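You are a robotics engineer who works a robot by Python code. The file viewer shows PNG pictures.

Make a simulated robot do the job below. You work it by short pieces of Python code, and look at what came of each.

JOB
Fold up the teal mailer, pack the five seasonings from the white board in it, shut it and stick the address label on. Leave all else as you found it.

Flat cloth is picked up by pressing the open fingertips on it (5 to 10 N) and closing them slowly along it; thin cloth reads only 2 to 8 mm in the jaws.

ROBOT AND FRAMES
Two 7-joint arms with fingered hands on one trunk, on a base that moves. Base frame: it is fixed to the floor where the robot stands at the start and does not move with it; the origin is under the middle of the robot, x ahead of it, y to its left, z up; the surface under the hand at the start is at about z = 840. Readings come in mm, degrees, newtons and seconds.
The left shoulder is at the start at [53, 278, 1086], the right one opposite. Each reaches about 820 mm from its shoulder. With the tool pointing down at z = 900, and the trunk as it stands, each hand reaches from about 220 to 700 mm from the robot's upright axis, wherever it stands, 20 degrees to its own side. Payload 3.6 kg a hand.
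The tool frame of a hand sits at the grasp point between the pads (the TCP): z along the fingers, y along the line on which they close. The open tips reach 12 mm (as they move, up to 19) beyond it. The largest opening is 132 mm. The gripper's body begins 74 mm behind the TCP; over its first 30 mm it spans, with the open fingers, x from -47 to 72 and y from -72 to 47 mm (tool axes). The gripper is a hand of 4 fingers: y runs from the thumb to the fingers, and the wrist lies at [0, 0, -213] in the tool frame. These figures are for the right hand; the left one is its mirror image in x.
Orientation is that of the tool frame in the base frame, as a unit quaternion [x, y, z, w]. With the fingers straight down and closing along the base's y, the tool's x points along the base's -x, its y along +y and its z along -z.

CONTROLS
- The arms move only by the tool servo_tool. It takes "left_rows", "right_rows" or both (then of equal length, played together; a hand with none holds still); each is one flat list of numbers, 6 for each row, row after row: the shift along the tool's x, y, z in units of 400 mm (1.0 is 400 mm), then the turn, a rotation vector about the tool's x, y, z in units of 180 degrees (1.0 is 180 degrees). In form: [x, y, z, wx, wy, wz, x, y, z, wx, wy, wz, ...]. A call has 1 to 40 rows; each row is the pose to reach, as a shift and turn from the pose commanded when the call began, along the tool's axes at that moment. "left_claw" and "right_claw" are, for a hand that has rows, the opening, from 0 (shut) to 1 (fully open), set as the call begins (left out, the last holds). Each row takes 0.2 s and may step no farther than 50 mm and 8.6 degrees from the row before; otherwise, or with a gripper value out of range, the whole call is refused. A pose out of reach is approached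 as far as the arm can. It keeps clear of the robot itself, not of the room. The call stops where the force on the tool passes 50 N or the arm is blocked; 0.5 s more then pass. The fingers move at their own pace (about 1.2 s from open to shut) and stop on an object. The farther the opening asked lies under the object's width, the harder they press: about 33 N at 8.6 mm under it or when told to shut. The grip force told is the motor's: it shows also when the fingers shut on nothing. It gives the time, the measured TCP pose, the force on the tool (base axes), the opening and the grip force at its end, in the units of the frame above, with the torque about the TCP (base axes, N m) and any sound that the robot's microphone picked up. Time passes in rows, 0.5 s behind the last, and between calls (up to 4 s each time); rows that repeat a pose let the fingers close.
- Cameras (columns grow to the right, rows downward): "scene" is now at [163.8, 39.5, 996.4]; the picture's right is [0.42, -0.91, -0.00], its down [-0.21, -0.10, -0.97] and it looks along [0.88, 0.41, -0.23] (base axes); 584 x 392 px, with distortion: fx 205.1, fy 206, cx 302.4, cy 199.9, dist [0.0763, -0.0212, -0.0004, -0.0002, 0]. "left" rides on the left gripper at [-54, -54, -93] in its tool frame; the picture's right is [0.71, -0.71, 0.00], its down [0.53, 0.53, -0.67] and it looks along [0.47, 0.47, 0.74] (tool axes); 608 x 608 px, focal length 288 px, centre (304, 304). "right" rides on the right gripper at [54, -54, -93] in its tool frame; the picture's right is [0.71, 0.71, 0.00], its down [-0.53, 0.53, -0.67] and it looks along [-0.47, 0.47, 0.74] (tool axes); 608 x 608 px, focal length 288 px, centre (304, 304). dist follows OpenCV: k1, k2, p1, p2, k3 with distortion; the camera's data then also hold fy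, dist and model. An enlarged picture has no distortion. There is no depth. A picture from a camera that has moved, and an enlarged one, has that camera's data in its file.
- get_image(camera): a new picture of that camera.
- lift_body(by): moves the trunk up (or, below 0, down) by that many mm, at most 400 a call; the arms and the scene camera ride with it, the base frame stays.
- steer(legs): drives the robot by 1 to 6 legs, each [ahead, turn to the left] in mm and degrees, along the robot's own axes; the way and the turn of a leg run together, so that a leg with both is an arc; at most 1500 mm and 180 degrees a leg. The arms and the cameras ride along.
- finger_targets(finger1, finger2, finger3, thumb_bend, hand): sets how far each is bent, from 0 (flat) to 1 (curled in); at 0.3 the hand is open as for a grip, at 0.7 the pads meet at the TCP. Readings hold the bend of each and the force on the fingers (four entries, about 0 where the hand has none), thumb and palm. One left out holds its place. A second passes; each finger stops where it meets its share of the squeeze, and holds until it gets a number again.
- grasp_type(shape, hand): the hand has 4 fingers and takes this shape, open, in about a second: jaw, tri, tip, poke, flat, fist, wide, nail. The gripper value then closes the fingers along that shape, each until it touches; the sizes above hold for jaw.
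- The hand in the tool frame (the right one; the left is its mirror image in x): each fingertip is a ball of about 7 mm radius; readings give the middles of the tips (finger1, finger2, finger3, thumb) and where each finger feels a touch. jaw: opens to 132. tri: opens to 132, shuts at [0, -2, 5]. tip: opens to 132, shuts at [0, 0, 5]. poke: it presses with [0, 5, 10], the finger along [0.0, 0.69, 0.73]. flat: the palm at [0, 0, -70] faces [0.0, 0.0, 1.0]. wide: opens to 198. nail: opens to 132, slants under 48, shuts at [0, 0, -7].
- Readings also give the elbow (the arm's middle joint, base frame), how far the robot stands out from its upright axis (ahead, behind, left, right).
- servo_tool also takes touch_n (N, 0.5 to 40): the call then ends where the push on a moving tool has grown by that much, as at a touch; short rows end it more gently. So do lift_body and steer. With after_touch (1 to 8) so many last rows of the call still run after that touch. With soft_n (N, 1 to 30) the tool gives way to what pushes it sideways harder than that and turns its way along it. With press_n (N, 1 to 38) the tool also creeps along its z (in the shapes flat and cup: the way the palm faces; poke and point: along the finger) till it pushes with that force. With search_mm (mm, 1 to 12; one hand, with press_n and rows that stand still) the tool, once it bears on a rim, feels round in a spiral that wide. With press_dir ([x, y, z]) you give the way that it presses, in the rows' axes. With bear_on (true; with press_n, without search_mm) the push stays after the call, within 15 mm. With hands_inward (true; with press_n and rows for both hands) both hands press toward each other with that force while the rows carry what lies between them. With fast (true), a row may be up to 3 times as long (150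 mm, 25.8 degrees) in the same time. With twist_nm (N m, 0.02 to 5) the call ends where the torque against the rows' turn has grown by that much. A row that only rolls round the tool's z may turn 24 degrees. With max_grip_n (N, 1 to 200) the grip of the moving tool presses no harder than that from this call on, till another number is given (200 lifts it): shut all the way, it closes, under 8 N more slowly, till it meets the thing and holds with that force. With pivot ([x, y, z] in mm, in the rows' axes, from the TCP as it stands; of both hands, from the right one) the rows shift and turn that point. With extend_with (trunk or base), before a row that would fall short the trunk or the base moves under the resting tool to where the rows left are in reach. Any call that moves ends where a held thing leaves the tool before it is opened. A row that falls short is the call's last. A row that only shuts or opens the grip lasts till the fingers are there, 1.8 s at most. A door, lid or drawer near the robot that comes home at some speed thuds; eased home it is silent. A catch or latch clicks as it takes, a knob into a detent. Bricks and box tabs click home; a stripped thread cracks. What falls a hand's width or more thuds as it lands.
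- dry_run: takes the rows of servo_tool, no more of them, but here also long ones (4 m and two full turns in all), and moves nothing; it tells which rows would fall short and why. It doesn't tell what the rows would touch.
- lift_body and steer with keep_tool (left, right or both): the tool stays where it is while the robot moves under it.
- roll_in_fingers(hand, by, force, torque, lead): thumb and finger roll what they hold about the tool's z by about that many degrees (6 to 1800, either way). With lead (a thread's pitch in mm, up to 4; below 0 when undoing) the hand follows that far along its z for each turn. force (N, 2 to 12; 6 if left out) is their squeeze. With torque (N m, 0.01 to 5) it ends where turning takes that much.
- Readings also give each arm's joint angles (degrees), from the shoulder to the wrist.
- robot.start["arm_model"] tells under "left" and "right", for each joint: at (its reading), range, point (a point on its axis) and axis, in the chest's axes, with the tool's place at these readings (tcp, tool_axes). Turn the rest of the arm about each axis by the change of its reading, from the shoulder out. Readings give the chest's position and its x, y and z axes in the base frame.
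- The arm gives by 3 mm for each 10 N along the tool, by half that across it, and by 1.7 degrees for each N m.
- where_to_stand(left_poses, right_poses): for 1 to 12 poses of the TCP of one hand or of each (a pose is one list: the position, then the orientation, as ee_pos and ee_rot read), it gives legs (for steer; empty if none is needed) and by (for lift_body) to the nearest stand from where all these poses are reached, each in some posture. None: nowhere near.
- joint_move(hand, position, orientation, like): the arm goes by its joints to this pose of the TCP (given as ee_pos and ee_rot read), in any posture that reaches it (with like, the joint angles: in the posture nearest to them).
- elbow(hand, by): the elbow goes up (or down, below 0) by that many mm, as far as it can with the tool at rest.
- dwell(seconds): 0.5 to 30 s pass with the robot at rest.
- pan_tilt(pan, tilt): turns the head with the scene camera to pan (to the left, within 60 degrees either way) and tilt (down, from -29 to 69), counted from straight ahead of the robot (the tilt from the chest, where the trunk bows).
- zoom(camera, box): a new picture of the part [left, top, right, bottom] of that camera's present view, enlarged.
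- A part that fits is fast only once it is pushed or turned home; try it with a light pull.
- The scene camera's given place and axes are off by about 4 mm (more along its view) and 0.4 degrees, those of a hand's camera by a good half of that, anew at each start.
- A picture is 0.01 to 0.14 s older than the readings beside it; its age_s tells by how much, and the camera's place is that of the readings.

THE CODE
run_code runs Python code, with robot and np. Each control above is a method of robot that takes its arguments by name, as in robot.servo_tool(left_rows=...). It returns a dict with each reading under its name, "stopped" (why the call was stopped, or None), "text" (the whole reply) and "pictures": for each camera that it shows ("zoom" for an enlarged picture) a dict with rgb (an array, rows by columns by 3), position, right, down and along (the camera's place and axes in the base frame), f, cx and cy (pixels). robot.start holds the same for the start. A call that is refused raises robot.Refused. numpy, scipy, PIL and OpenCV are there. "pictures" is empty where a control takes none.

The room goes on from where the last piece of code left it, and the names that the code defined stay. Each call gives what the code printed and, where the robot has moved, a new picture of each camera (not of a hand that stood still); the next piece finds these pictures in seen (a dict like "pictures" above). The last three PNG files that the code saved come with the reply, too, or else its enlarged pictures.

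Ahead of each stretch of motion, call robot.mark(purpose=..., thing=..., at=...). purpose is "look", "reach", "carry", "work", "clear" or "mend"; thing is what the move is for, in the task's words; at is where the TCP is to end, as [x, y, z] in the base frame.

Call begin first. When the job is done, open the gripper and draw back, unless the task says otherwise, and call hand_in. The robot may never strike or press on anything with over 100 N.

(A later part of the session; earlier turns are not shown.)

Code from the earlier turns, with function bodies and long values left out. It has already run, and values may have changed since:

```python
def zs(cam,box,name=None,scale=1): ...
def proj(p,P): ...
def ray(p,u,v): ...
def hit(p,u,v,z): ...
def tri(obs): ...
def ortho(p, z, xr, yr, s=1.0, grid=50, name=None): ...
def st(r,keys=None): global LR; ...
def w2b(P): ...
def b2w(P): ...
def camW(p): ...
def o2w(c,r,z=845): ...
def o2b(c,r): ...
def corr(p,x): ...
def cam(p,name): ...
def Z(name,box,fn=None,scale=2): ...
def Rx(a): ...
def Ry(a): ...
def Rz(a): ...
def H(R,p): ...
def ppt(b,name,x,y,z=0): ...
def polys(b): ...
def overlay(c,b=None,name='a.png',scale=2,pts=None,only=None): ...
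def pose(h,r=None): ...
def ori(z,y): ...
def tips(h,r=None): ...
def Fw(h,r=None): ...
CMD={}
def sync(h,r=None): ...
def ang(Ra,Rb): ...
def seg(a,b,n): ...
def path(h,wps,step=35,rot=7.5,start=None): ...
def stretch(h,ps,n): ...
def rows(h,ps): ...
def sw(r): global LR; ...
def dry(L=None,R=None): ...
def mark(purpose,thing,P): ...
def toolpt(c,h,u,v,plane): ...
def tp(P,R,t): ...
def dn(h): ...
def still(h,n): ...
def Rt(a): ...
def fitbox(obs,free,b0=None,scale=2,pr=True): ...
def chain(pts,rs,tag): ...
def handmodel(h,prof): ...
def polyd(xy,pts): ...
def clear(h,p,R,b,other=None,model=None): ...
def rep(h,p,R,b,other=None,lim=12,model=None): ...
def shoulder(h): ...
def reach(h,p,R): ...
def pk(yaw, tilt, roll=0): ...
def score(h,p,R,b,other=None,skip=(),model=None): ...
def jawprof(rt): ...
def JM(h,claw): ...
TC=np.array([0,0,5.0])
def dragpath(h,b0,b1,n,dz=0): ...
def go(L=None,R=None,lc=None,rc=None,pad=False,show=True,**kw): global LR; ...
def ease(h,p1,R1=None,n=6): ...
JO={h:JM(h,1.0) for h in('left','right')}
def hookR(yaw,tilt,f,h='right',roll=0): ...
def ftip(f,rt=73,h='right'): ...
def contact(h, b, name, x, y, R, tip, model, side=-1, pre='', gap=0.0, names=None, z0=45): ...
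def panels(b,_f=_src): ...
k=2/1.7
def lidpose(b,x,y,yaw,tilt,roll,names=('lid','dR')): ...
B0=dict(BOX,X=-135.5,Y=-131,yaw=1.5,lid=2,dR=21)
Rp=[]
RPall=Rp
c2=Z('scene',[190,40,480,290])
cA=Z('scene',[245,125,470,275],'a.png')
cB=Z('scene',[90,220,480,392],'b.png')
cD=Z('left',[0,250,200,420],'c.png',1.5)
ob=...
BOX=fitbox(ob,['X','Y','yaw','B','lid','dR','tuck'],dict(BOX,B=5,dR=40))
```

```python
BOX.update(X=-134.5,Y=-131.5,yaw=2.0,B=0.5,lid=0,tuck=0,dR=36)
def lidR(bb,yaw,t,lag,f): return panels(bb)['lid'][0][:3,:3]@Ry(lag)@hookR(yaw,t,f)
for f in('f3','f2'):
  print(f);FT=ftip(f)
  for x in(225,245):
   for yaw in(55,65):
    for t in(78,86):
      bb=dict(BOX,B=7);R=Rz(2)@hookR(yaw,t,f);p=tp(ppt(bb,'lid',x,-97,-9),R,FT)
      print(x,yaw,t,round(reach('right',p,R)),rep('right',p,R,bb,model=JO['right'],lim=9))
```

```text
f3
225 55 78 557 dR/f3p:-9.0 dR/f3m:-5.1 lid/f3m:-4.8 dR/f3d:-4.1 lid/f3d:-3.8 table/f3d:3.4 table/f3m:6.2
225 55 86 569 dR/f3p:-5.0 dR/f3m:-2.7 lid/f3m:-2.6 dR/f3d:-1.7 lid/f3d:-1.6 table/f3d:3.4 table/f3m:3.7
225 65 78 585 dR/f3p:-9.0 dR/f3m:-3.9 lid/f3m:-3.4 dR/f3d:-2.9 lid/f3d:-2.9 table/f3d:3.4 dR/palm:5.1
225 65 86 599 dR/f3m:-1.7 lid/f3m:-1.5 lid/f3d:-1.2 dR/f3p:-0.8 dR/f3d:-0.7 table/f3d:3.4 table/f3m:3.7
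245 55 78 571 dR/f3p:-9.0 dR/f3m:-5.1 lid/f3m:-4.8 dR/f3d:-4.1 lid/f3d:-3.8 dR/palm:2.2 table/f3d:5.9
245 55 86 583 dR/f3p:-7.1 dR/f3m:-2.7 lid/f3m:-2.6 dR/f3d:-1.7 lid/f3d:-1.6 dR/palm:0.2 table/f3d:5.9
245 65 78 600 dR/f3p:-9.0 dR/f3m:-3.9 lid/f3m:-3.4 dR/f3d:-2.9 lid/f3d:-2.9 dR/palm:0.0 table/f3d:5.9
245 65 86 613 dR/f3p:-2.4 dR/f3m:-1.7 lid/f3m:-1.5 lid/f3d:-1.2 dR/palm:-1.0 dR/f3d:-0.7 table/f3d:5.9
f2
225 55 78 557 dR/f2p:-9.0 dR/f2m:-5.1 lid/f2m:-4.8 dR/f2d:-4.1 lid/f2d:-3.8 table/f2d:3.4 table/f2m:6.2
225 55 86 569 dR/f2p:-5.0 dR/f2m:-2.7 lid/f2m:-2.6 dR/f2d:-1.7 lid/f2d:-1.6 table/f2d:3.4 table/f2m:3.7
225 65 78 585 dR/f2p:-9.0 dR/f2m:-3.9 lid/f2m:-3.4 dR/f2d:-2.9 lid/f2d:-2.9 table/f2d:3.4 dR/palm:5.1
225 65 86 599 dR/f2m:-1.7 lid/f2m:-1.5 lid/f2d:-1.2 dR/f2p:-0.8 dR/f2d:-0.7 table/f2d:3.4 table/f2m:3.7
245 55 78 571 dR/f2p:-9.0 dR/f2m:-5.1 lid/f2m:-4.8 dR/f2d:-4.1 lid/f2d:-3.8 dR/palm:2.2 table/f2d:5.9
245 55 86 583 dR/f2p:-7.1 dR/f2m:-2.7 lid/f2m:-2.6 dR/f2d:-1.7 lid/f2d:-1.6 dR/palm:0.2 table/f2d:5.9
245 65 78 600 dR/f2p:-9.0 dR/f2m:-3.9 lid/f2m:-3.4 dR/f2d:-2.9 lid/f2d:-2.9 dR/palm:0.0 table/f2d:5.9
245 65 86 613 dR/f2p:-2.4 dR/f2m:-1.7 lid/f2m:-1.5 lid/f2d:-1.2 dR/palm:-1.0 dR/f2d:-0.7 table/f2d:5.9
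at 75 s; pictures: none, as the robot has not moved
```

```python
FT=ftip('f3')
Rw=Rz(2)@hookR(62,83,'f3')
def at(bb,name,x,y,z,R,t): return (tp(ppt(bb,name,x,y,z),R,t),R)
flat=dict(BOX,B=0)
w0=at(flat,'base',190,-195,14,Rw,FT);w1=at(flat,'base',205,-150,9,Rw,FT);w2=at(flat,'base',212,-125,9.5,Rw,FT);w3=at(flat,'base',220,-92,13,Rw,FT)
for w,bb in((w0,flat),(w1,flat),(w2,dict(BOX,B=3)),(w3,dict(BOX,B=9.5))): print(w[0].round(0),round(reach('right',*w)),rep('right',*w,bb,model=JO['right'],lim=12))
arc=[];prev=w3
for a,x,y,yaw,t,lag in[(15,220,-91,62,84,9),(22,220,-90,62,85,10),(30,220,-90,63,86,11),(38,220,-90,65,87,11),(46,219,-90,68,88,12),(54,218,-90,71,88,12),(62,217,-90,74,88,12),(70,216,-90,77,88,13),(78,215,-90,79,88,13),(86,214,-90,81,88,14),(94,213,-90,82,88,14),(101,212,-90,83,88,15),(107,211,-90,83,88,15),(112,210,-90,83,88,16)]:
    bb=dict(BOX,B=a,dR=48);R=lidR(bb,yaw,t,lag,'f3')
    p=contact('right',bb,'lid',x,y,R,FT,JO['right'],pre='f3',names=['lid'],z0=30)
    print(a,p.round(0),round(np.linalg.norm(p-prev[0])),round(ang(R,prev[1]),1),round(reach('right',p,R)),rep('right',p,R,bb,pose('left'),model=JO['right'],lim=12));arc.append((p,R));prev=(p,R)
Rp=path('right',[(w0[0]+[-25,-20,45],Rw),w0],rot=8.4)
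print(len(Rp))
for q in Rp[::3]: print(q[0].round(0),rep('right',*q,BOX,pose('left'),model=JO['right'],lim=20))
d=dry(R=Rp+[w1,w2,w3]+arc)
```

```text
[  64. -316.  929.] 588 
[  77. -271.  924.] 585 table/f3d:3.2 dR/f3d:8.0
[  83. -245.  924.] 582 dR/f3d:-1.3 table/f3d:3.7 dR/f3m:4.8 table/f3m:4.9 lid/f3d:8.7 dR/f3p:8.9
[  90. -212.  928.] 577 dR/f3p:-7.9 dR/f3m:-3.8 lid/f3m:-3.5 lid/f3d:-1.4 dR/f3d:-0.8 dR/palm:4.6 table/f3d:7.2
15 [  81. -213.  938.] 14 6.5 571 dR/f2p:-3.7 dR/f2m:-3.0 lid/f3m:-0.5 dR/f3m:-0.2 lid/f3d:2.5 dR/f3d:3.5 dR/f3p:4.9
22 [  69. -213.  954.] 20 6.5 560 dR/f2p:-4.6 dR/f2m:-3.9 dR/f3m:-0.5 lid/f3m:-0.5 lid/f3d:2.7 dR/f3d:4.0 dR/f3p:4.6
30 [  53. -215.  970.] 23 7.6 552 dR/f2p:-4.1 dR/f2m:-3.4 lid/f3m:-0.2 dR/f3m:-0.0 lid/f3d:2.9 dR/f3d:4.2 dR/f3p:5.4
38 [  33. -217.  984.] 24 8.7 546 dR/f2p:-4.2 dR/f2m:-2.3 lid/f3m:-0.0 dR/f3m:0.2 lid/f3d:2.8 dR/f3d:4.0 dR/f3p:6.4
46 [  12. -219.  995.] 24 8.0 540 dR/f2p:-3.8 lid/f3m:-0.4 dR/f2m:-0.2 dR/f3m:-0.2 lid/f3d:2.2 dR/f3d:3.3 dR/f3p:7.1
54 [ -11. -220. 1003.] 24 8.5 532 dR/f2p:-4.1 lid/f3m:-0.4 dR/f3m:-0.3 dR/f2m:1.3 lid/f3d:1.9 dR/f3d:2.9 dR/f3p:7.7
62 [ -35. -220. 1007.] 24 8.5 522 dR/f2p:-3.8 lid/f3m:-0.1 dR/f3m:-0.0 lid/f3d:2.1 dR/f2m:2.7 dR/f3d:2.9 dR/f3p:8.5
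70 [ -58. -221. 1008.] 23 7.6 511 dR/f2p:-3.6 dR/f3m:-0.2 lid/f3m:-0.2 lid/f3d:1.7 dR/f3d:2.5 dR/f2m:4.9 dR/f3p:8.9
78 [ -82. -222. 1006.] 24 8.2 500 dR/f2p:-3.8 dR/f3m:-0.5 lid/f3m:-0.4 lid/f3d:1.3 dR/f3d:2.1 dR/f2m:5.7 dR/f3p:9.0
86 [-104. -223. 1001.] 23 7.3 490 dR/f2p:-3.6 dR/f3m:-0.3 lid/f3m:-0.2 lid/f3d:1.4 dR/f3d:2.2 dR/f2m:6.7 dR/f3p:9.4
94 [-125. -224.  991.] 23 8.1 484 dR/f2p:-3.8 dR/f3m:-0.2 lid/f3m:-0.1 lid/f3d:1.5 dR/f3d:2.3 dR/f2m:6.5 dR/f3p:9.6
101 [-143. -224.  982.] 20 6.1 479 dR/f2p:-3.9 dR/f3m:-0.1 lid/f3m:-0.0 lid/f3d:1.5 dR/f3d:2.3 dR/f2m:6.6 dR/f3p:9.8
107 [-157. -225.  971.] 18 6.0 479 dR/f2p:-4.4 dR/f3m:-0.1 lid/f3m:-0.0 lid/f3d:1.5 dR/f3d:2.3 dR/f2m:5.8 dR/f3p:9.8
112 [-167. -225.  962.] 14 4.0 481 dR/f2p:-4.5 dR/f3m:-0.1 lid/f3m:-0.1 lid/f3d:1.5 dR/f3d:2.3 dR/f2m:5.1 dR/f3p:9.7
18
[ -42. -257. 1037.] 
[ -26. -273. 1025.] 
[ -10. -289. 1012.] 
[   7. -305.  999.] 
[  23. -320.  986.] 
[  39. -336.  974.] 
every row is in reach
right fingertips at the last pose, as now bent (base frame): [[423.0, -329.0, 953.0], [487.0, -315.0, 1033.0], [557.0, -278.0, 968.0], [494.0, -293.0, 889.0]]
at 75 s; pictures: scene
```

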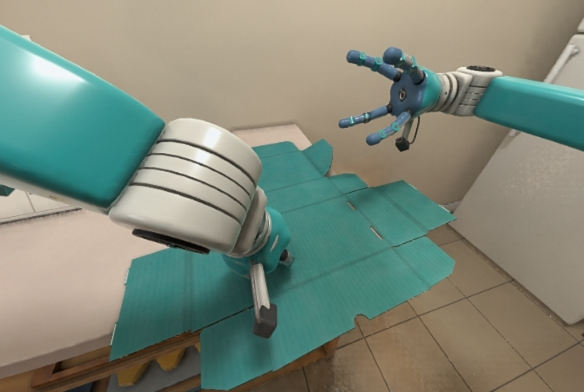

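```python
mark('mend','teal mailer',w3[0])
Rp=path('right',[(w0[0]+[-25,-20,45],Rw),w0+(28,),w1+(17,),w2+(9,),w3+(7,)],rot=8.4)
print(len(Rp))
r=go(R=Rp)
print(tips('right').round(0))
c2=Z('scene',[230,90,480,270]);overlay(c2,dict(BOX,B=9,dR=45),'b.png');
```

```text
29
t=80.9 stopped=None chestz=1254.4
 l: p[-150.1  -51.9  857.2] z[ 0.35 -0.23 -0.91] y[ 0.56 -0.73  0.4 ] F[ 0.4  4.  22.6] w7.6 ff[2.1, 0.1, 0.0, 0.1, 20.8, 0.0] q[  86    9 -109   97 -134   53 -105]
 r: p[  91.3 -211.8  926.2] z[ 0.43  0.9  -0.12] y[ 0.9  -0.43  0.01] F[ 1.4 -3.2 -1.4] w131.9 ff[0.0, 0.1, 2.9, 0.1, 0.1, 0.0] q[ 34  31 -23  46 133 -60 -14]
 >> left_still pressing with: 22
 >> left_touch: [[-8.9, -3.7, 13.1], -, -, [-3.3, -9.3, 10.5]]
 >> right_touch: [-, -, [-63.6, -2.4, -12.4], -]
 >> right joints allow a turn about the tool's z of: [190.0, -160.0]
[[  97. -199.  997.]
 [ 159. -239.  926.]
 [  90. -215.  853.]
 [  27. -176.  926.]]
at 81 s; pictures: scene, right, b.png
```

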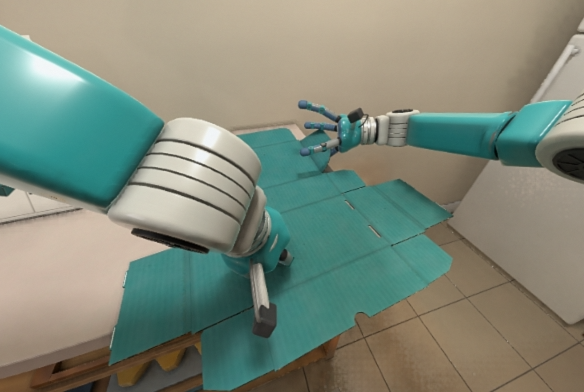

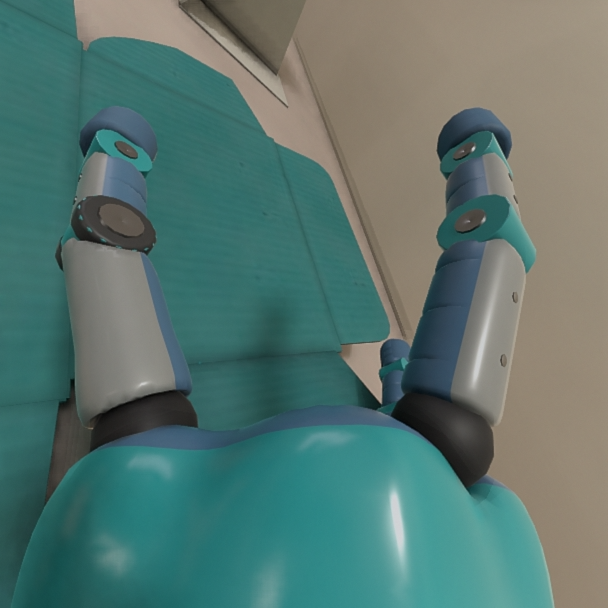

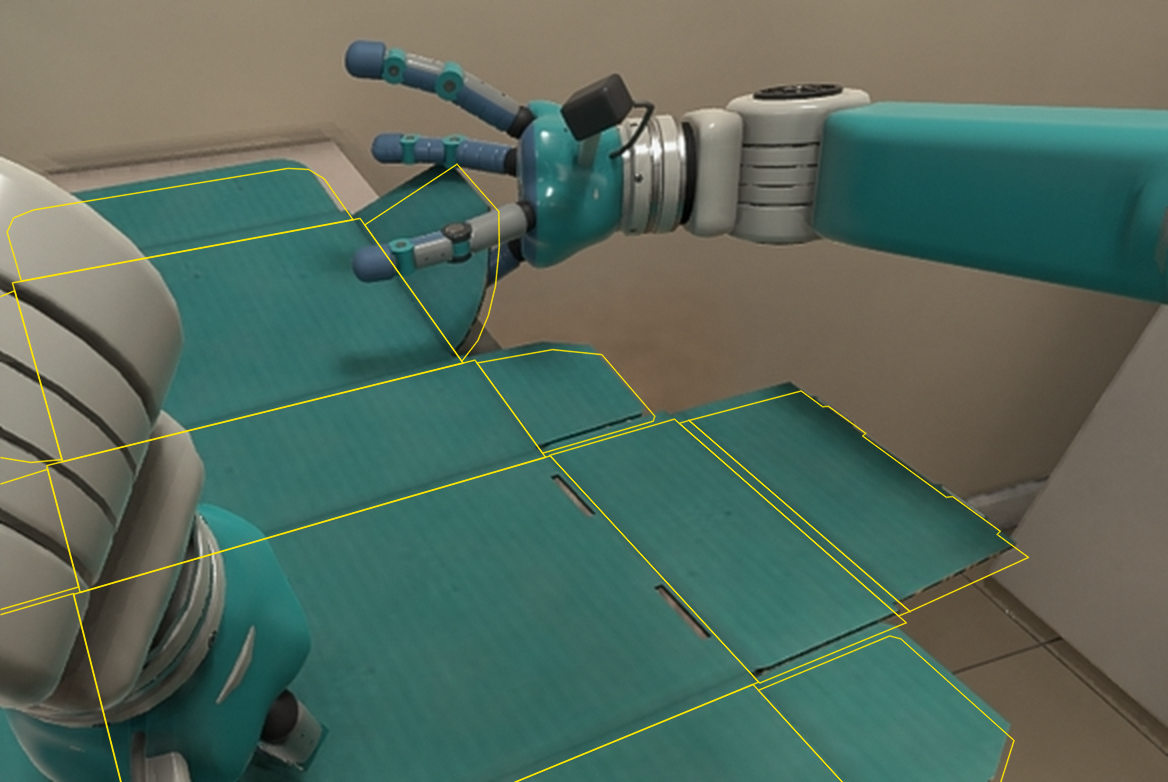

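```python
BOX.update(X=-132.5,Y=-131.2,yaw=3.5)
arc=[];prev=CMD['right']
for a,x,y,yaw,t,lag in[(14,221,-91,61,84,7),(21,220,-90,62,85,7),(28,220,-89,63,86,7),(35,220,-89,65,87,7),(42,219,-89,68,88,8),(50,218,-89,71,88,8),(58,217,-89,74,88,9),(66,216,-89,77,88,10),(74,215,-89,79,88,11),(82,214,-89,81,88,12),(90,213,-89,82,88,13),(98,212,-89,83,88,14),(106,211,-89,83,88,15),(112,210,-89,83,88,16)]:
    bb=dict(BOX,B=a,dR=45,yaw=3.5-1.5*a/112);R=lidR(bb,yaw,t,lag,'f3')
    arc.append((contact('right',bb,'lid',x,y,R,FT,JO['right'],pre='f3',names=['lid'],z0=30),R))
Rp=path('right',arc,step=45,rot=8.55);print(len(Rp))
mark('work','teal mailer',arc[-1][0])
r=go(R=Rp)
c2=Z('scene',[150,20,480,330]);overlay(c2,bb,'b.png');
```

```text
14
t=84.2 stopped=None chestz=1254.7
 l: p[-150.2  -51.7  857. ] z[ 0.35 -0.23 -0.91] y[ 0.56 -0.73  0.4 ] F[-0.3  3.3 22.9] w7.6 ff[1.7, 0.0, 0.0, 0.1, 20.9, 0.1] q[  86    9 -110   97 -134   53 -105]
 r: p[-162.2 -225.1  959.5] z[-0.01  0.99  0.13] y[-0.1  -0.13  0.99] F[ 0.3 -0.6  0.7] w131.6 ff[0.0, 0.7, 2.3, 0.0, 0.0, 0.0] q[   1   30   -2   86  127  -89 -101]
 >> left_still pressing with: 22
 >> left_touch: [[-9.7, -4.3, 12.8], -, -, [-4.1, -7.9, 11.4]]
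 >> right_touch: [-, [-7.3, 45.4, -66.1], [-61.4, -2.2, -11.9], -]
 >> right joints allow a turn about the tool's z of: [290.0, -80.0]
at 84 s; pictures: scene, right, b.png
```

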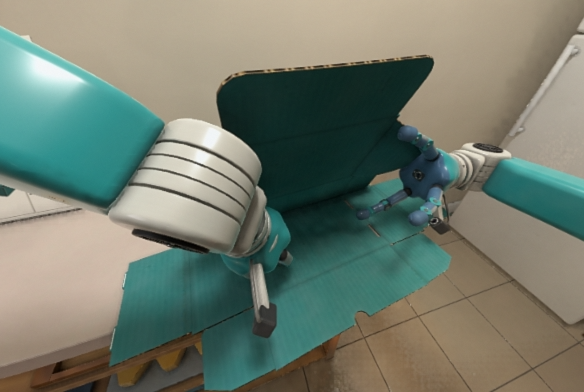

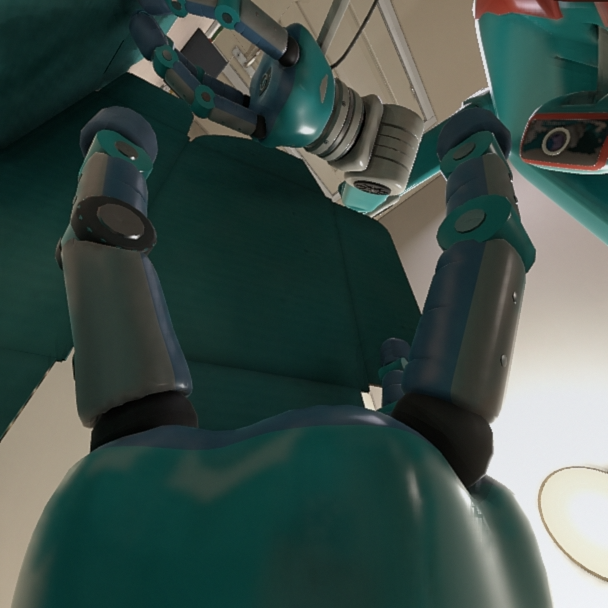

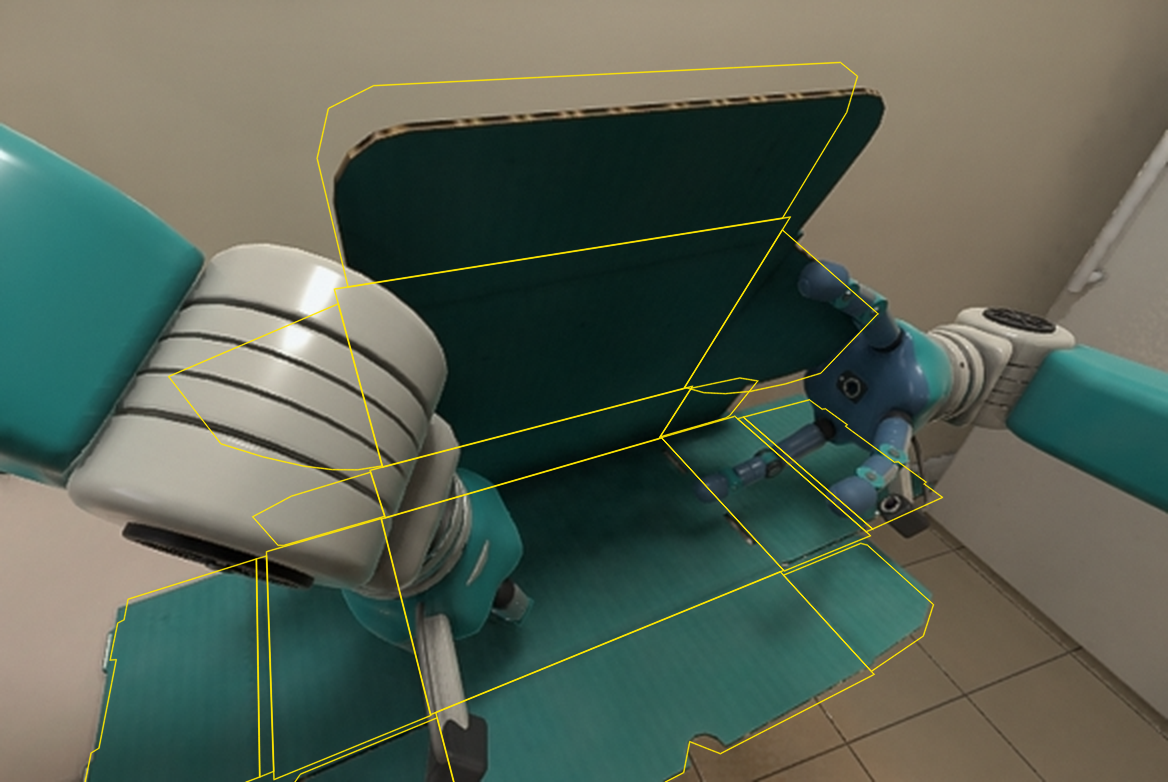

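```python
rc0=cam(seen['right'],'right');c20=c2
ob=[(c2,(398,126),('tuck',371.3,85,0)),(c2,(862,91),('tuck',371.3,-85,0)),(c2,(803,234),('lid',300.7,-109,0)),(c2,(690,739),('F',-143,0,1.5)),(c2,(931,597),('eFR',-134,-188,1.5)),(c2,(116,607),('iL',70,278.3,1.5)),(c2,(812,399),('iR',70,-278.3,1.5)),(c2,(871,668),('F',-153,-116.5,1.5)),
(rc0,(2*191,2*141),('lid',154,109,0)),(rc0,(2*364,2*390),('lid',300.7,-109,0))]
Bpk=fitbox(ob[:-1],['X','Y','yaw','B','lid'],dict(BOX,B=112,dR=45))
def arcpose(a,lag=15):
    bb=dict(BOX,B=a,dR=45,yaw=2.5);R=lidR(bb,83,88,lag,'f3')
    return contact('right',bb,'lid',211,-89,R,FT,JO['right'],pre='f3',names=['lid'],z0=30),R
mark('work','teal mailer',arcpose(92)[0])
r=go(R=path('right',[arcpose(a,l) for a,l in((106,14),(99,12),(92,10))],step=45,rot=8.5))
c2=Z('scene',[150,20,480,330]);overlay(c2,dict(Bpk,B=92,lid=0),'b.png');
```

```text
{'X': -132.3, 'Y': -130.6, 'yaw': 3.1, 'B': 115.4, 'lid': 0.1} res [-6.  1.  3. -0. -2.  1.  5.  1.  0.  0.  6. -2. -8. -3.  4. -0. -2. -1.]
t=86.0 stopped=None chestz=1254.6
 l: p[-149.7  -52.2  857. ] z[ 0.35 -0.23 -0.91] y[ 0.56 -0.73  0.4 ] F[ 0.9  1.9 21.5] w8.5 ff[3.6, 0.1, 0.1, 0.1, 17.8, 0.0] q[  86    9 -110   97 -134   53 -105]
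 r: p[-120.  -223.7  988.1] z[0.   0.99 0.11] y[ 0.14 -0.11  0.98] F[1.2 0.4 0.1] w131.7 ff[0.1, 0.0, 0.8, 0.0, 0.0, 0.0] q[  7  33  -5  84 130 -85 -84]
 >> left_still pressing with: 22
 >> left_touch: [[-9.3, -4.4, 12.3], -, -, [-3.7, -8.8, 11.2]]
 >> right_touch: [-, -, [-62.7, -2.6, -12.9], -]
 >> right joints allow a turn about the tool's z of: [270.0, -100.0]
at 86 s; pictures: scene, right, b.png
```

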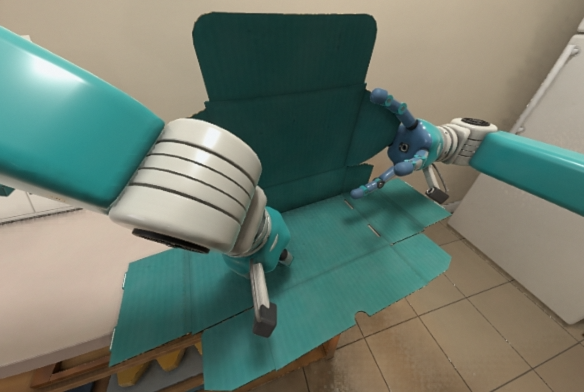

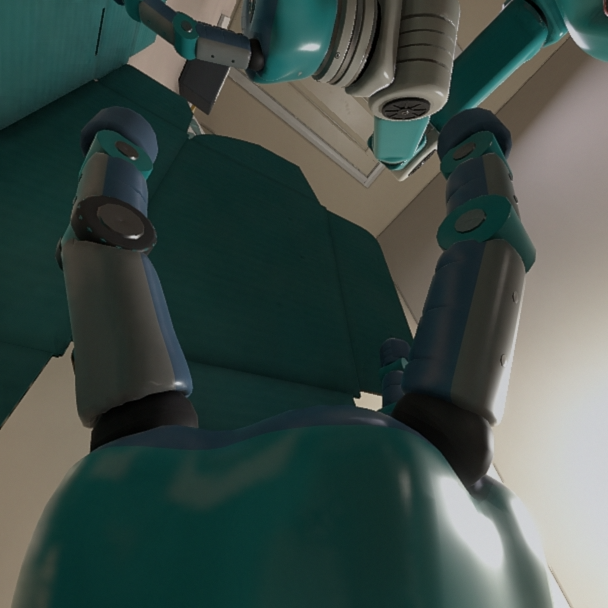

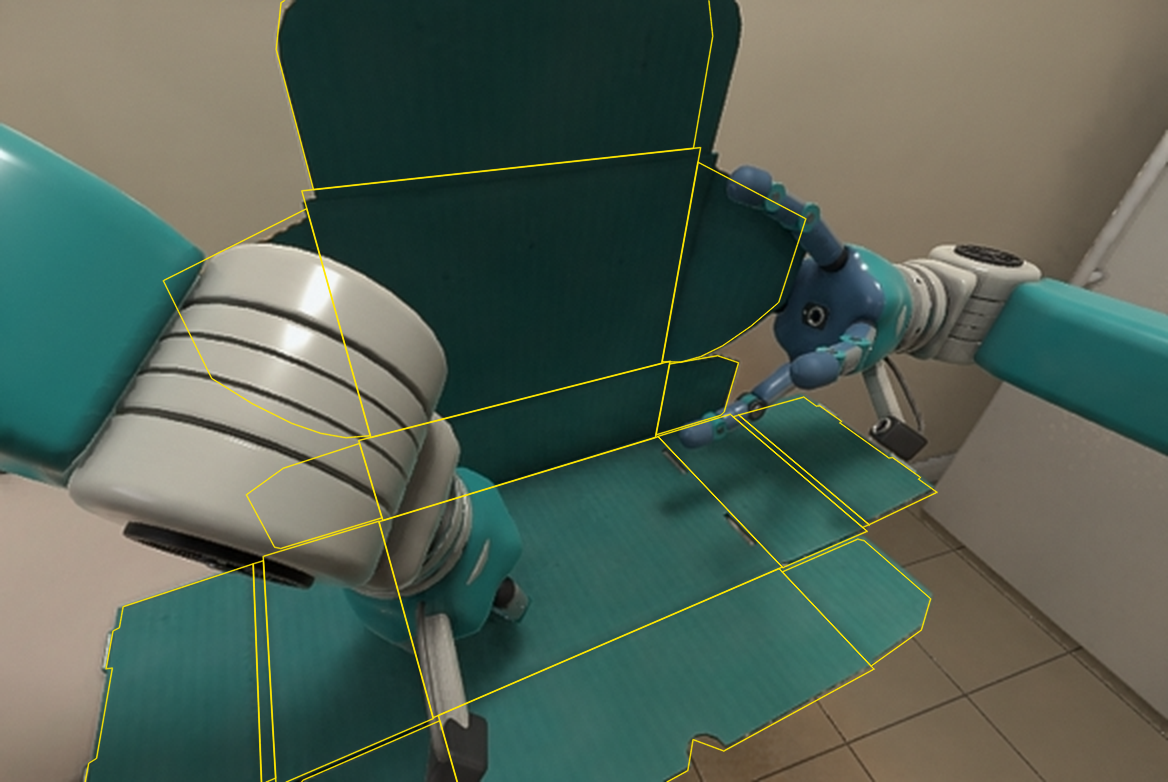

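```python
BOX.update(X=-132.3,Y=-130.6,yaw=3.1)
r=go(R=path('right',[arcpose(a,l) for a,l in((85,7),(78,4))],step=45,rot=8.5))
c2=Z('scene',[150,0,480,300]);overlay(c2,dict(BOX,B=85,lid=0),'b.png');
```

```text
t=86.8 stopped=None chestz=1254.6
 l: p[-150.2  -51.8  856.9] z[ 0.35 -0.23 -0.91] y[ 0.56 -0.73  0.4 ] F[ 0.2  2.8 21.9] w7.6 ff[1.5, 0.0, 0.1, 0.0, 20.0, 0.0] q[  86    9 -110   97 -134   53 -105]
 r: p[ -84.3 -218.4  990.6] z[0.03 0.99 0.11] y[ 0.28 -0.11  0.95] F[ 0.6 -0.1  0.5] w131.7 ff[0.0, 0.0, 0.9, 0.0, 0.0, 0.0] q[ 13  33  -7  77 130 -84 -77]
 >> left_still pressing with: 22
 >> left_touch: [[-9.9, -3.5, 13.0], -, -, [-3.8, -9.1, 11.6]]
 >> right_touch: [-, -, [-60.3, -0.6, -14.9], -]
 >> right joints allow a turn about the tool's z of: [270.0, -100.0]
at 87 s; pictures: scene, right, b.png
```

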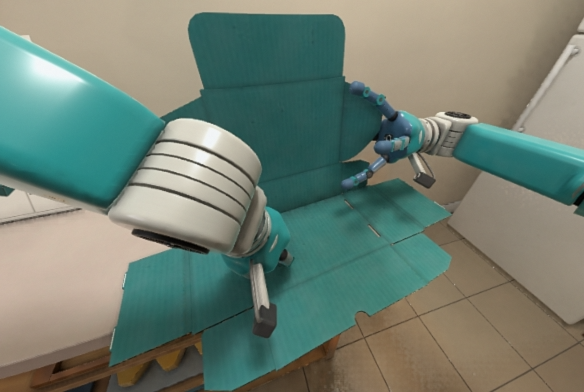

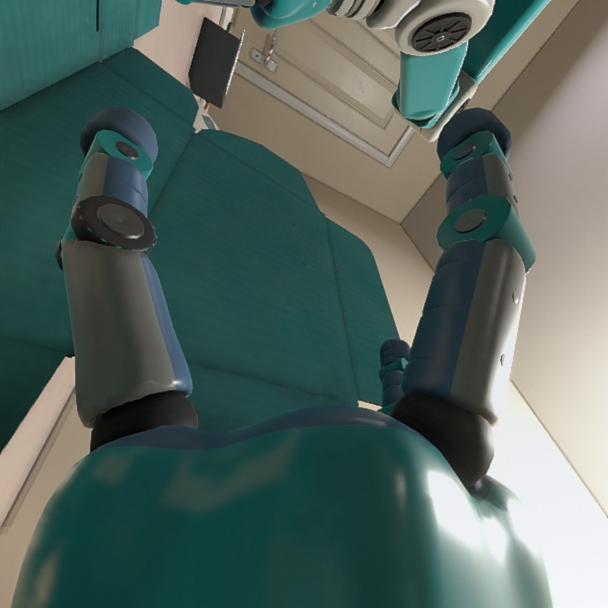

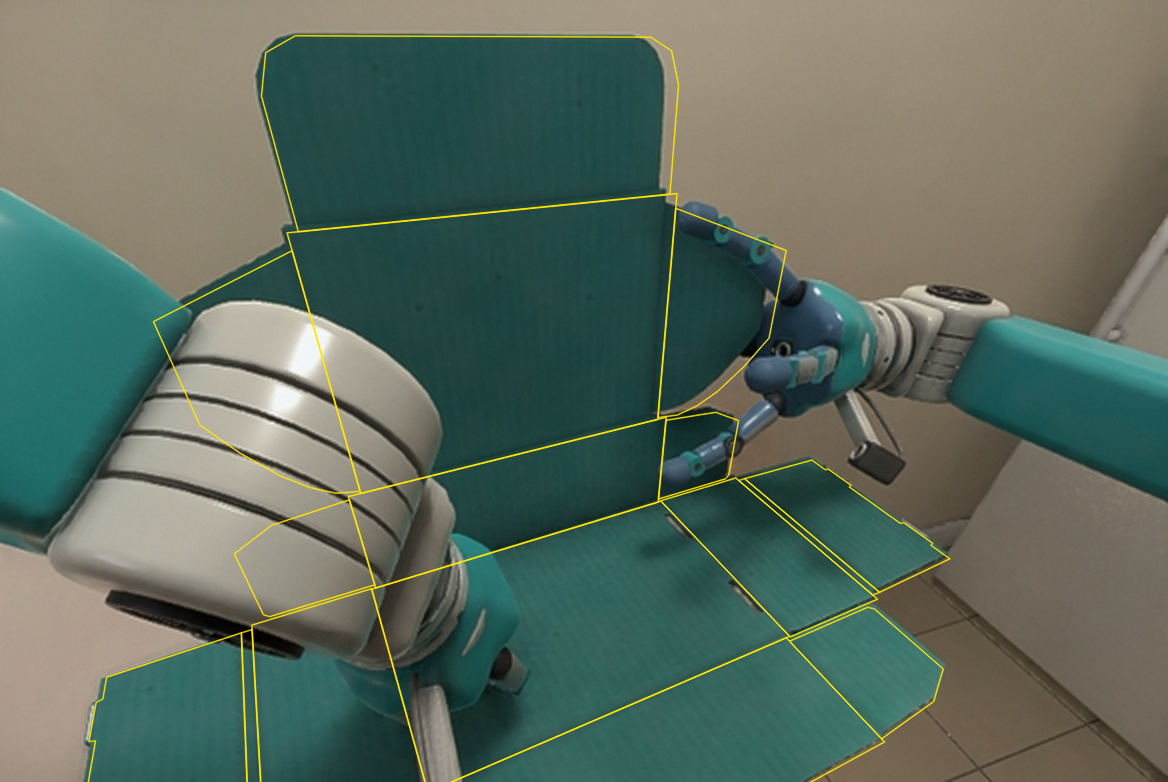

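```python
def arcpose2(a,lag=4,yaw=80):
    bb=dict(BOX,B=a,dR=40);R=lidR(bb,yaw,88,lag,'f3')
    return contact('right',bb,'lid',213,-90,R,FT,JO['right'],pre='f3',names=['lid'],z0=30),R
mark('work','teal mailer',arcpose2(62)[0])
r=go(R=path('right',[arcpose2(a) for a in(70,62)],step=45,rot=8.5))
c2=Z('scene',[150,0,480,300]);overlay(c2,dict(BOX,B=66,lid=0),'b.png');
```

```text
t=87.7 stopped=None chestz=1254.6
 l: p[-150.2  -51.8  857.1] z[ 0.35 -0.23 -0.91] y[ 0.56 -0.73  0.4 ] F[ 0.9  3.1 21.5] w7.3 ff[3.8, 0.0, 0.0, 0.0, 18.2, 0.0] q[  86    9 -110   97 -134   53 -105]
 r: p[ -39.6 -219.8  994.8] z[0.07 0.99 0.13] y[ 0.53 -0.15  0.83] F[ 0.   0.  -0.2] w131.6 ff[0.0, 0.1, 0.6, 0.1, 0.0, 0.0] q[ 20  32  -9  67 133 -83 -63]
 >> left_still pressing with: 22
 >> left_touch: [[-10.1, -4.2, 13.0], -, -, [-3.6, -8.8, 10.9]]
 >> right_touch: [-, -, [-62.2, -0.7, -12.2], -]
 >> right joints allow a turn about the tool's z of: [250.0, -110.0]
at 88 s; pictures: scene, right, b.png
```

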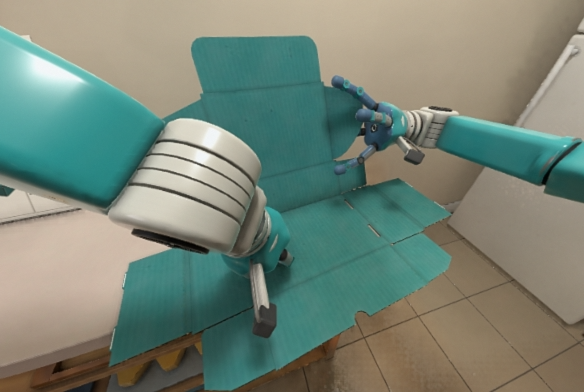

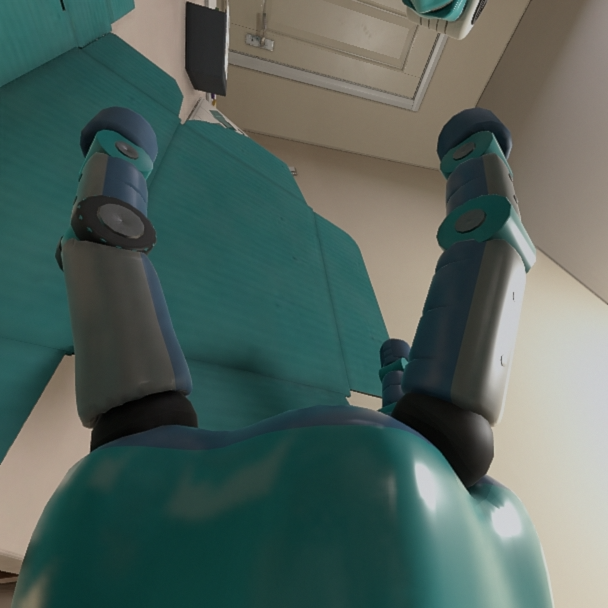

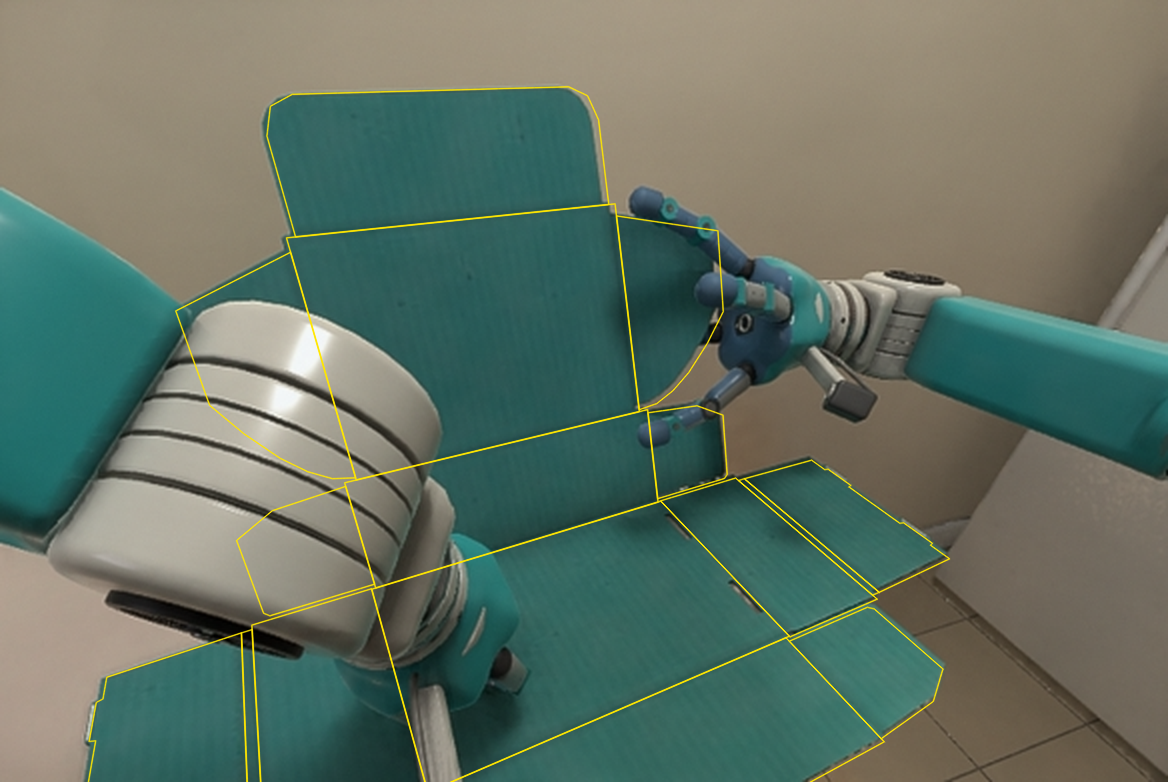

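```python
mark('work','teal mailer',arcpose2(42,4,70)[0])
r=go(R=path('right',[arcpose2(55,4,77),arcpose2(48,4,73),arcpose2(42,4,70)],step=45,rot=8.5))
c2=Z('scene',[150,0,480,300]);overlay(c2,dict(BOX,B=46,lid=0),'b.png');
```

```text
t=88.8 stopped=None chestz=1255.2
 l: p[-150.   -52.   857.1] z[ 0.35 -0.23 -0.91] y[ 0.56 -0.73  0.4 ] F[ 0.9  1.4 22. ] w8.0 ff[3.3, 0.0, 0.1, 0.1, 18.6, 0.0] q[  86    9 -110   97 -134   53 -105]
 r: p[  13.2 -214.5  980.9] z[0.24 0.95 0.18] y[ 0.76 -0.3   0.58] F[ 1.1 -0.1  0.2] w131.7 ff[0.0, 0.0, 0.1, 0.1, 0.0, 0.1] q[ 24  30 -12  58 137 -76 -50]
 >> left_still pressing with: 22
 >> left_touch: [[-8.8, -4.3, 13.3], -, -, [-4.3, -9.2, 12.6]]
 >> right joints allow a turn about the tool's z of: [230.0, -130.0]
at 89 s; pictures: scene, right, b.png
```

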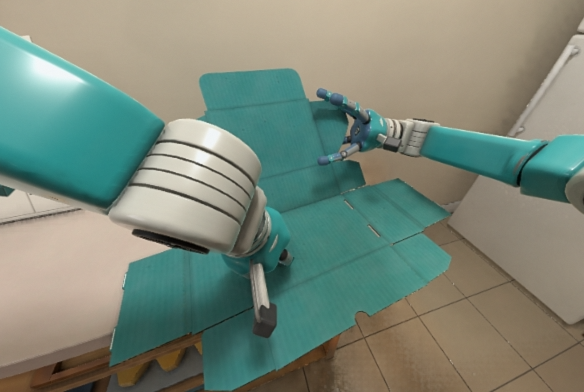

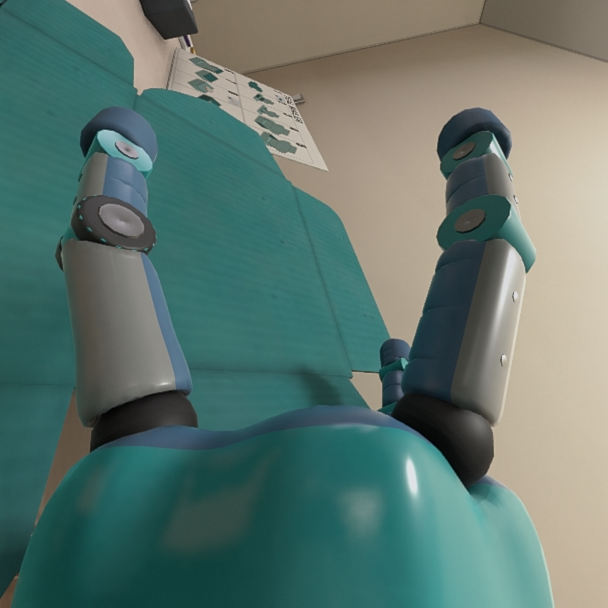

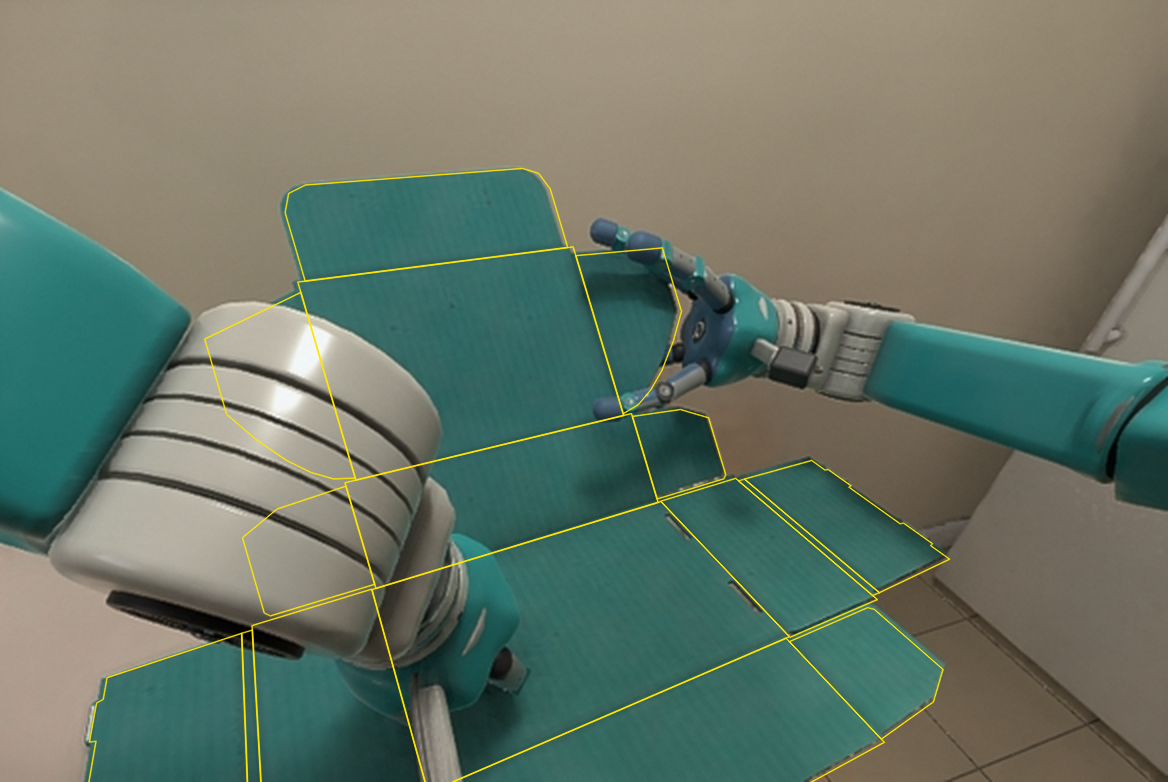

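```python
BOX.update(B=45.5,dR=36,lid=0)
RLv=Rz(BOX['yaw'])@ori([0.0,-0.03,-1],[0.707,-0.707,0])
pLv=tp(ppt(BOX,'base',22,243,1.5+7.5),RLv,TC);M5=JM('left',0.5)
for a in(45,90,120,150): print(a,rep('left',pLv,RLv,dict(BOX,B=a),model=M5,lim=14))
def lp(a,x,y,yaw,t,lag):
    bb=dict(BOX,B=a,dR=38);Rl=panels(bb)['lid'][0][:3,:3]
    R=Rl@Rz(yaw-90)@Rx(t-90)@Ry(lag)@hookR(90,90,'f3')
    return contact('right',bb,'lid',x,y,R,FT,JO['right'],pre='f3',names=['lid'],z0=30),R,bb
arc=[];prev=CMD['right']
for a,x,y,yaw,t,lag in[(50,213,-90,75,88,5),(58,213,-90,80,88,7),(66,213,-90,86,88,10),(74,213,-90,92,88,15),(82,213,-90,98,88,21),(90,213,-90,104,88,28),(98,213,-90,108,88,36),(106,213,-90,111,88,44),(114,213,-90,112,88,52),(122,213,-90,112,88,60),(130,213,-90,112,88,68),(137,213,-90,112,88,75),(143,213,-90,112,88,80),(148,213,-90,112,88,84)]:
    p,R,bb=lp(a,x,y,yaw,t,lag)
    print(a,p.round(0),round(np.linalg.norm(p-prev[0])),round(ang(R,prev[1]),1),round(reach('right',p,R)),rep('right',p,R,bb,(pLv,RLv),model=JO['right'],lim=10));arc.append((p,R));prev=(p,R)
```

```text
45 iL/f3d:-0.6 iL/thd:-0.6 iL/f1d:1.0 iL/f2d:1.0 table/f3d:2.4 table/thd:2.4 table/f1d:4.0
90 iL/f3d:-0.6 iL/thd:-0.6 iL/f1d:1.0 iL/f2d:1.0 table/f3d:2.4 table/thd:2.4 table/f1d:4.0
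120 iL/f3d:-0.6 iL/thd:-0.6 iL/f1d:1.0 iL/f2d:1.0 table/f3d:2.4 table/thd:2.4 table/f1d:4.0
150 iL/f3d:-0.6 iL/thd:-0.6 iL/f1d:1.0 iL/f2d:1.0 table/f3d:2.4 table/thd:2.4 table/f1d:4.0
50 [  -7. -218.  990.] 23 8.8 556 dR/f3m:-0.3 lid/f3m:-0.2 lid/f3d:1.6 dR/f3d:2.2 dR/palm:6.3 dR/f3p:6.5 dR/f2p:7.1
58 [ -27. -219.  998.] 21 7.8 544 dR/f3m:-0.6 lid/f3m:-0.4 lid/f3d:1.1 dR/f3d:1.7 dR/palm:5.6 dR/f2p:5.9 dR/f3p:6.7
66 [ -47. -219. 1003.] 21 7.7 528 dR/f3m:-0.4 lid/f3m:-0.2 lid/f3d:1.1 dR/f3d:1.6 dR/f2p:3.5 dR/palm:4.5 dR/f3p:7.0
74 [ -66. -219. 1008.] 20 6.5 505 dR/f3m:-0.4 lid/f3m:-0.2 dR/palm:0.7 lid/f3d:1.1 dR/f3d:1.6 dR/f2p:1.9 dR/f3p:7.1
82 [ -86. -217. 1011.] 20 6.1 477 dR/palm:-3.9 dR/f3m:-0.5 lid/f3m:-0.3 lid/f3d:1.1 dR/f3d:1.6 dR/f2p:6.6 dR/f3p:6.9
90 [-105. -214. 1012.] 20 6.0 445 dR/palm:-2.6 dR/f3m:-0.1 lid/f3m:-0.1 lid/f3d:1.6 dR/f3d:2.2 dR/f3p:6.7 dR/neck:8.5
98 [-125. -210. 1012.] 20 4.3 413 dR/palm:-4.3 tuck/f2m:-4.0 tuck/f2d:-3.7 dR/f3m:-0.2 lid/f3m:-0.2 tuck/f2p:0.5 lid/f3d:1.6
106 [-143. -206. 1008.] 19 3.8 385 tuck/f2p:-9.0 dR/palm:-8.8 tuck/f2m:-7.2 lid/f3m:-0.3 dR/f3m:-0.2 tuck/f2d:-0.2 lid/f3d:1.6
114 [-161. -204. 1003.] 19 3.1 365 dR/palm:-13.3 lid/f3m:-0.2 dR/f3m:-0.1 tuck/f2p:-0.1 lid/f3d:1.6 dR/f3d:2.4 dR/f3p:6.3
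122 [-179. -203.  995.] 19 3.1 353 dR/palm:-9.7 lid/f3m:-0.0 dR/f3m:0.1 lid/f3d:1.6 dR/f3d:2.4 dR/f3p:6.8
130 [-195. -202.  985.] 19 3.1 348 dR/palm:-5.3 lid/f3m:-0.3 dR/f3m:-0.2 lid/f3d:1.1 dR/f3d:2.0 dR/f3p:7.1
137 [-208. -202.  974.] 16 2.7 349 dR/palm:-1.5 lid/f3m:-0.2 dR/f3m:-0.1 lid/f3d:1.1 dR/f3d:2.0 dR/f3p:7.7
143 [-218. -203.  963.] 15 2.3 354 lid/f3m:-0.1 dR/f3m:0.0 dR/palm:1.1 lid/f3d:1.1 dR/f3d:2.0 tuck/f1p:2.9 tuck/f1m:5.4
148 [-226. -203.  953.] 13 2.0 361 tuck/f1p:-5.2 tuck/f1m:-3.9 tuck/f1d:-3.5 lid/f3m:-0.4 dR/f3m:-0.3 lid/f3d:0.6 dR/f3d:1.5
at 89 s; pictures: none, as the robot has not moved
```

```python
def sc(p,R,bb):
    D,tag=clear('right',p,R,bb,(pLv,RLv),JO['right']);m=99;hook=np.array([t in('f3m','f3d') for t in tag])
    for k,d in D.items():
        if k in('lid','dR'): d=np.where(hook,99,d)
        m=min(m,d.min())
    return m
for yaw in(55,65,75):
  for t in(82,90):
    o=[]
    for a,lag in[(60,8),(75,15),(90,28),(100,38),(110,48),(120,58),(135,70),(148,76),(148,66)]:
        p,R,bb=lp(a,213,-90,yaw,t,lag);o.append((round(sc(p,R,bb)),round(reach('right',p,R))))
    print(yaw,t,o)
```

```text
55 82 [(-3, 528), (-8, 530), (-11, 535), (-16, 540), (-19, 546), (-21, 551), (-24, 561), (-28, 570), (-37, 575)]
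55 90 [(-9, 556), (-16, 557), (-17, 559), (-15, 560), (-13, 561), (-11, 562), (-10, 563), (-14, 566), (-23, 572)]
65 82 [(0, 524), (-5, 517), (4, 515), (5, 515), (6, 516), (6, 520), (-1, 528), (-14, 539), (-23, 545)]
65 90 [(1, 553), (-6, 545), (7, 538), (8, 535), (9, 532), (10, 530), (11, 530), (5, 534), (-5, 540)]
75 82 [(1, 521), (-1, 505), (-1, 493), (2, 487), (2, 485), (2, 486), (5, 493), (4, 506), (-7, 512)]
75 90 [(2, 550), (-5, 532), (6, 516), (5, 507), (7, 500), (9, 496), (11, 494), (8, 499), (6, 506)]
at 89 s; pictures: none, as the robot has not moved
```

```python
sched=[(50,216,-91,70,89,5),(57,221,-91,69,89,8),(64,226,-92,68,89,13),(71,228,-92,67,89,19),(78,226,-92,67,90,25),(85,222,-91,68,90,30),(92,218,-90,69,90,35),(99,215,-90,70,90,40),(106,213,-90,71,90,46),(113,213,-90,71,90,52),(120,213,-90,71,90,58),(127,213,-90,72,90,64),(134,213,-90,72,90,70),(140,213,-90,72,90,75),(145,213,-90,72,90,78)]
arc=[];prev=CMD['right']
for s in sched:
    p,R,bb=lp(*s)
    print(s[0],p.round(0),round(np.linalg.norm(p-prev[0])),round(ang(R,prev[1]),1),round(reach('right',p,R)),rep('right',p,R,bb,(pLv,RLv),model=JO['right'],lim=8));arc.append((p,R));prev=(p,R)
Lp=path('left',[(pose('left')[0]+[-3,8,22],None),(pLv+[-8,-40,32],RLv,30),(pLv+[0,0,6],RLv,20)],rot=7)
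for q in Lp: print(rep('left',*q,BOX,model=M5,lim=10),end=' | ')
d=dry(L=Lp);d=dry(R=arc)
```

```text
50 [  -6. -221.  992.] 23 8.2 558 dR/f3m:-0.2 lid/f3m:-0.1 lid/f3d:1.4 dR/f3d:1.9 dR/f2p:5.9 dR/f2m:6.8 dR/f3p:6.8
57 [ -20. -223. 1004.] 18 4.4 550 dR/f3m:-0.2 lid/f3m:-0.1 lid/f3d:1.4 dR/f3d:2.0 dR/f2p:2.3 dR/f2m:3.8 dR/f3p:6.7
64 [ -34. -227. 1016.] 19 3.2 542 dR/f3m:-0.3 lid/f3m:-0.1 lid/f3d:0.9 dR/f3d:1.3 dR/f2p:2.1 dR/f2m:6.4 dR/f3p:7.0
71 [ -50. -231. 1024.] 19 2.9 536 dR/f3m:-0.3 lid/f3m:-0.1 lid/f3d:0.9 dR/f3d:1.3 dR/f2p:4.7 dR/f3p:7.2 dR/palm:7.3
78 [ -69. -236. 1026.] 19 3.8 534 dR/f3m:-0.3 lid/f3m:-0.3 lid/f3d:0.7 dR/f3d:1.1 dR/f3p:7.9
85 [ -88. -238. 1023.] 19 3.2 529 dR/f3m:-0.6 lid/f3m:-0.4 lid/f3d:0.7 dR/f3d:1.3 dR/f3p:7.8
92 [-106. -239. 1019.] 19 3.1 525 dR/f3m:-0.3 lid/f3m:-0.3 lid/f3d:1.2 dR/f3d:2.1
99 [-124. -241. 1013.] 19 3.1 520 dR/f3m:-0.2 lid/f3m:-0.2 lid/f3d:1.2 dR/f3d:2.0
106 [-140. -243. 1008.] 17 2.6 515 dR/f3m:-0.1 lid/f3m:-0.0 lid/f3d:1.2 dR/f3d:2.0
113 [-157. -246. 1002.] 18 2.4 512 dR/f3m:-0.4 lid/f3m:-0.3 lid/f3d:0.7 dR/f3d:1.5
120 [-172. -248.  995.] 17 2.4 510 dR/f3m:-0.3 lid/f3m:-0.3 lid/f3d:0.7 dR/f3d:1.5
127 [-187. -249.  986.] 17 2.5 505 lid/f3m:-0.3 dR/f3m:-0.1 lid/f3d:0.7 dR/f3d:1.5
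134 [-200. -250.  975.] 17 2.3 504 lid/f3m:-0.3 dR/f3m:0.0 lid/f3d:0.7 dR/f3d:1.5
140 [-211. -252.  964.] 15 2.0 505 lid/f3m:-0.3 dR/f3m:0.1 lid/f3d:0.7 dR/f3d:1.5
145 [-220. -252.  953.] 14 2.3 506 lid/f3m:-0.3 dR/f3m:0.2 lid/f3d:0.7 dR/f3d:1.5 dR/thp:7.5
base/thd:8.6 sL/thd:8.8 |  |  |  |  |  |  | iL/f3d:5.4 iL/thd:5.4 iL/f1d:7.0 iL/f2d:7.0 table/f3d:8.4 table/thd:8.4 | every row is in reach
left fingertips at the last pose, as now bent (base frame): [[408.0, 16.0, 857.0], [422.0, 21.0, 857.0], [416.0, 35.0, 856.0], [404.0, 28.0, 858.0]]
every row is in reach
right fingertips at the last pose, as now bent (base frame): [[399.0, -392.0, 981.0], [476.0, -339.0, 1021.0], [498.0, -301.0, 929.0], [420.0, -353.0, 888.0]]
at 89 s; pictures: scene
```

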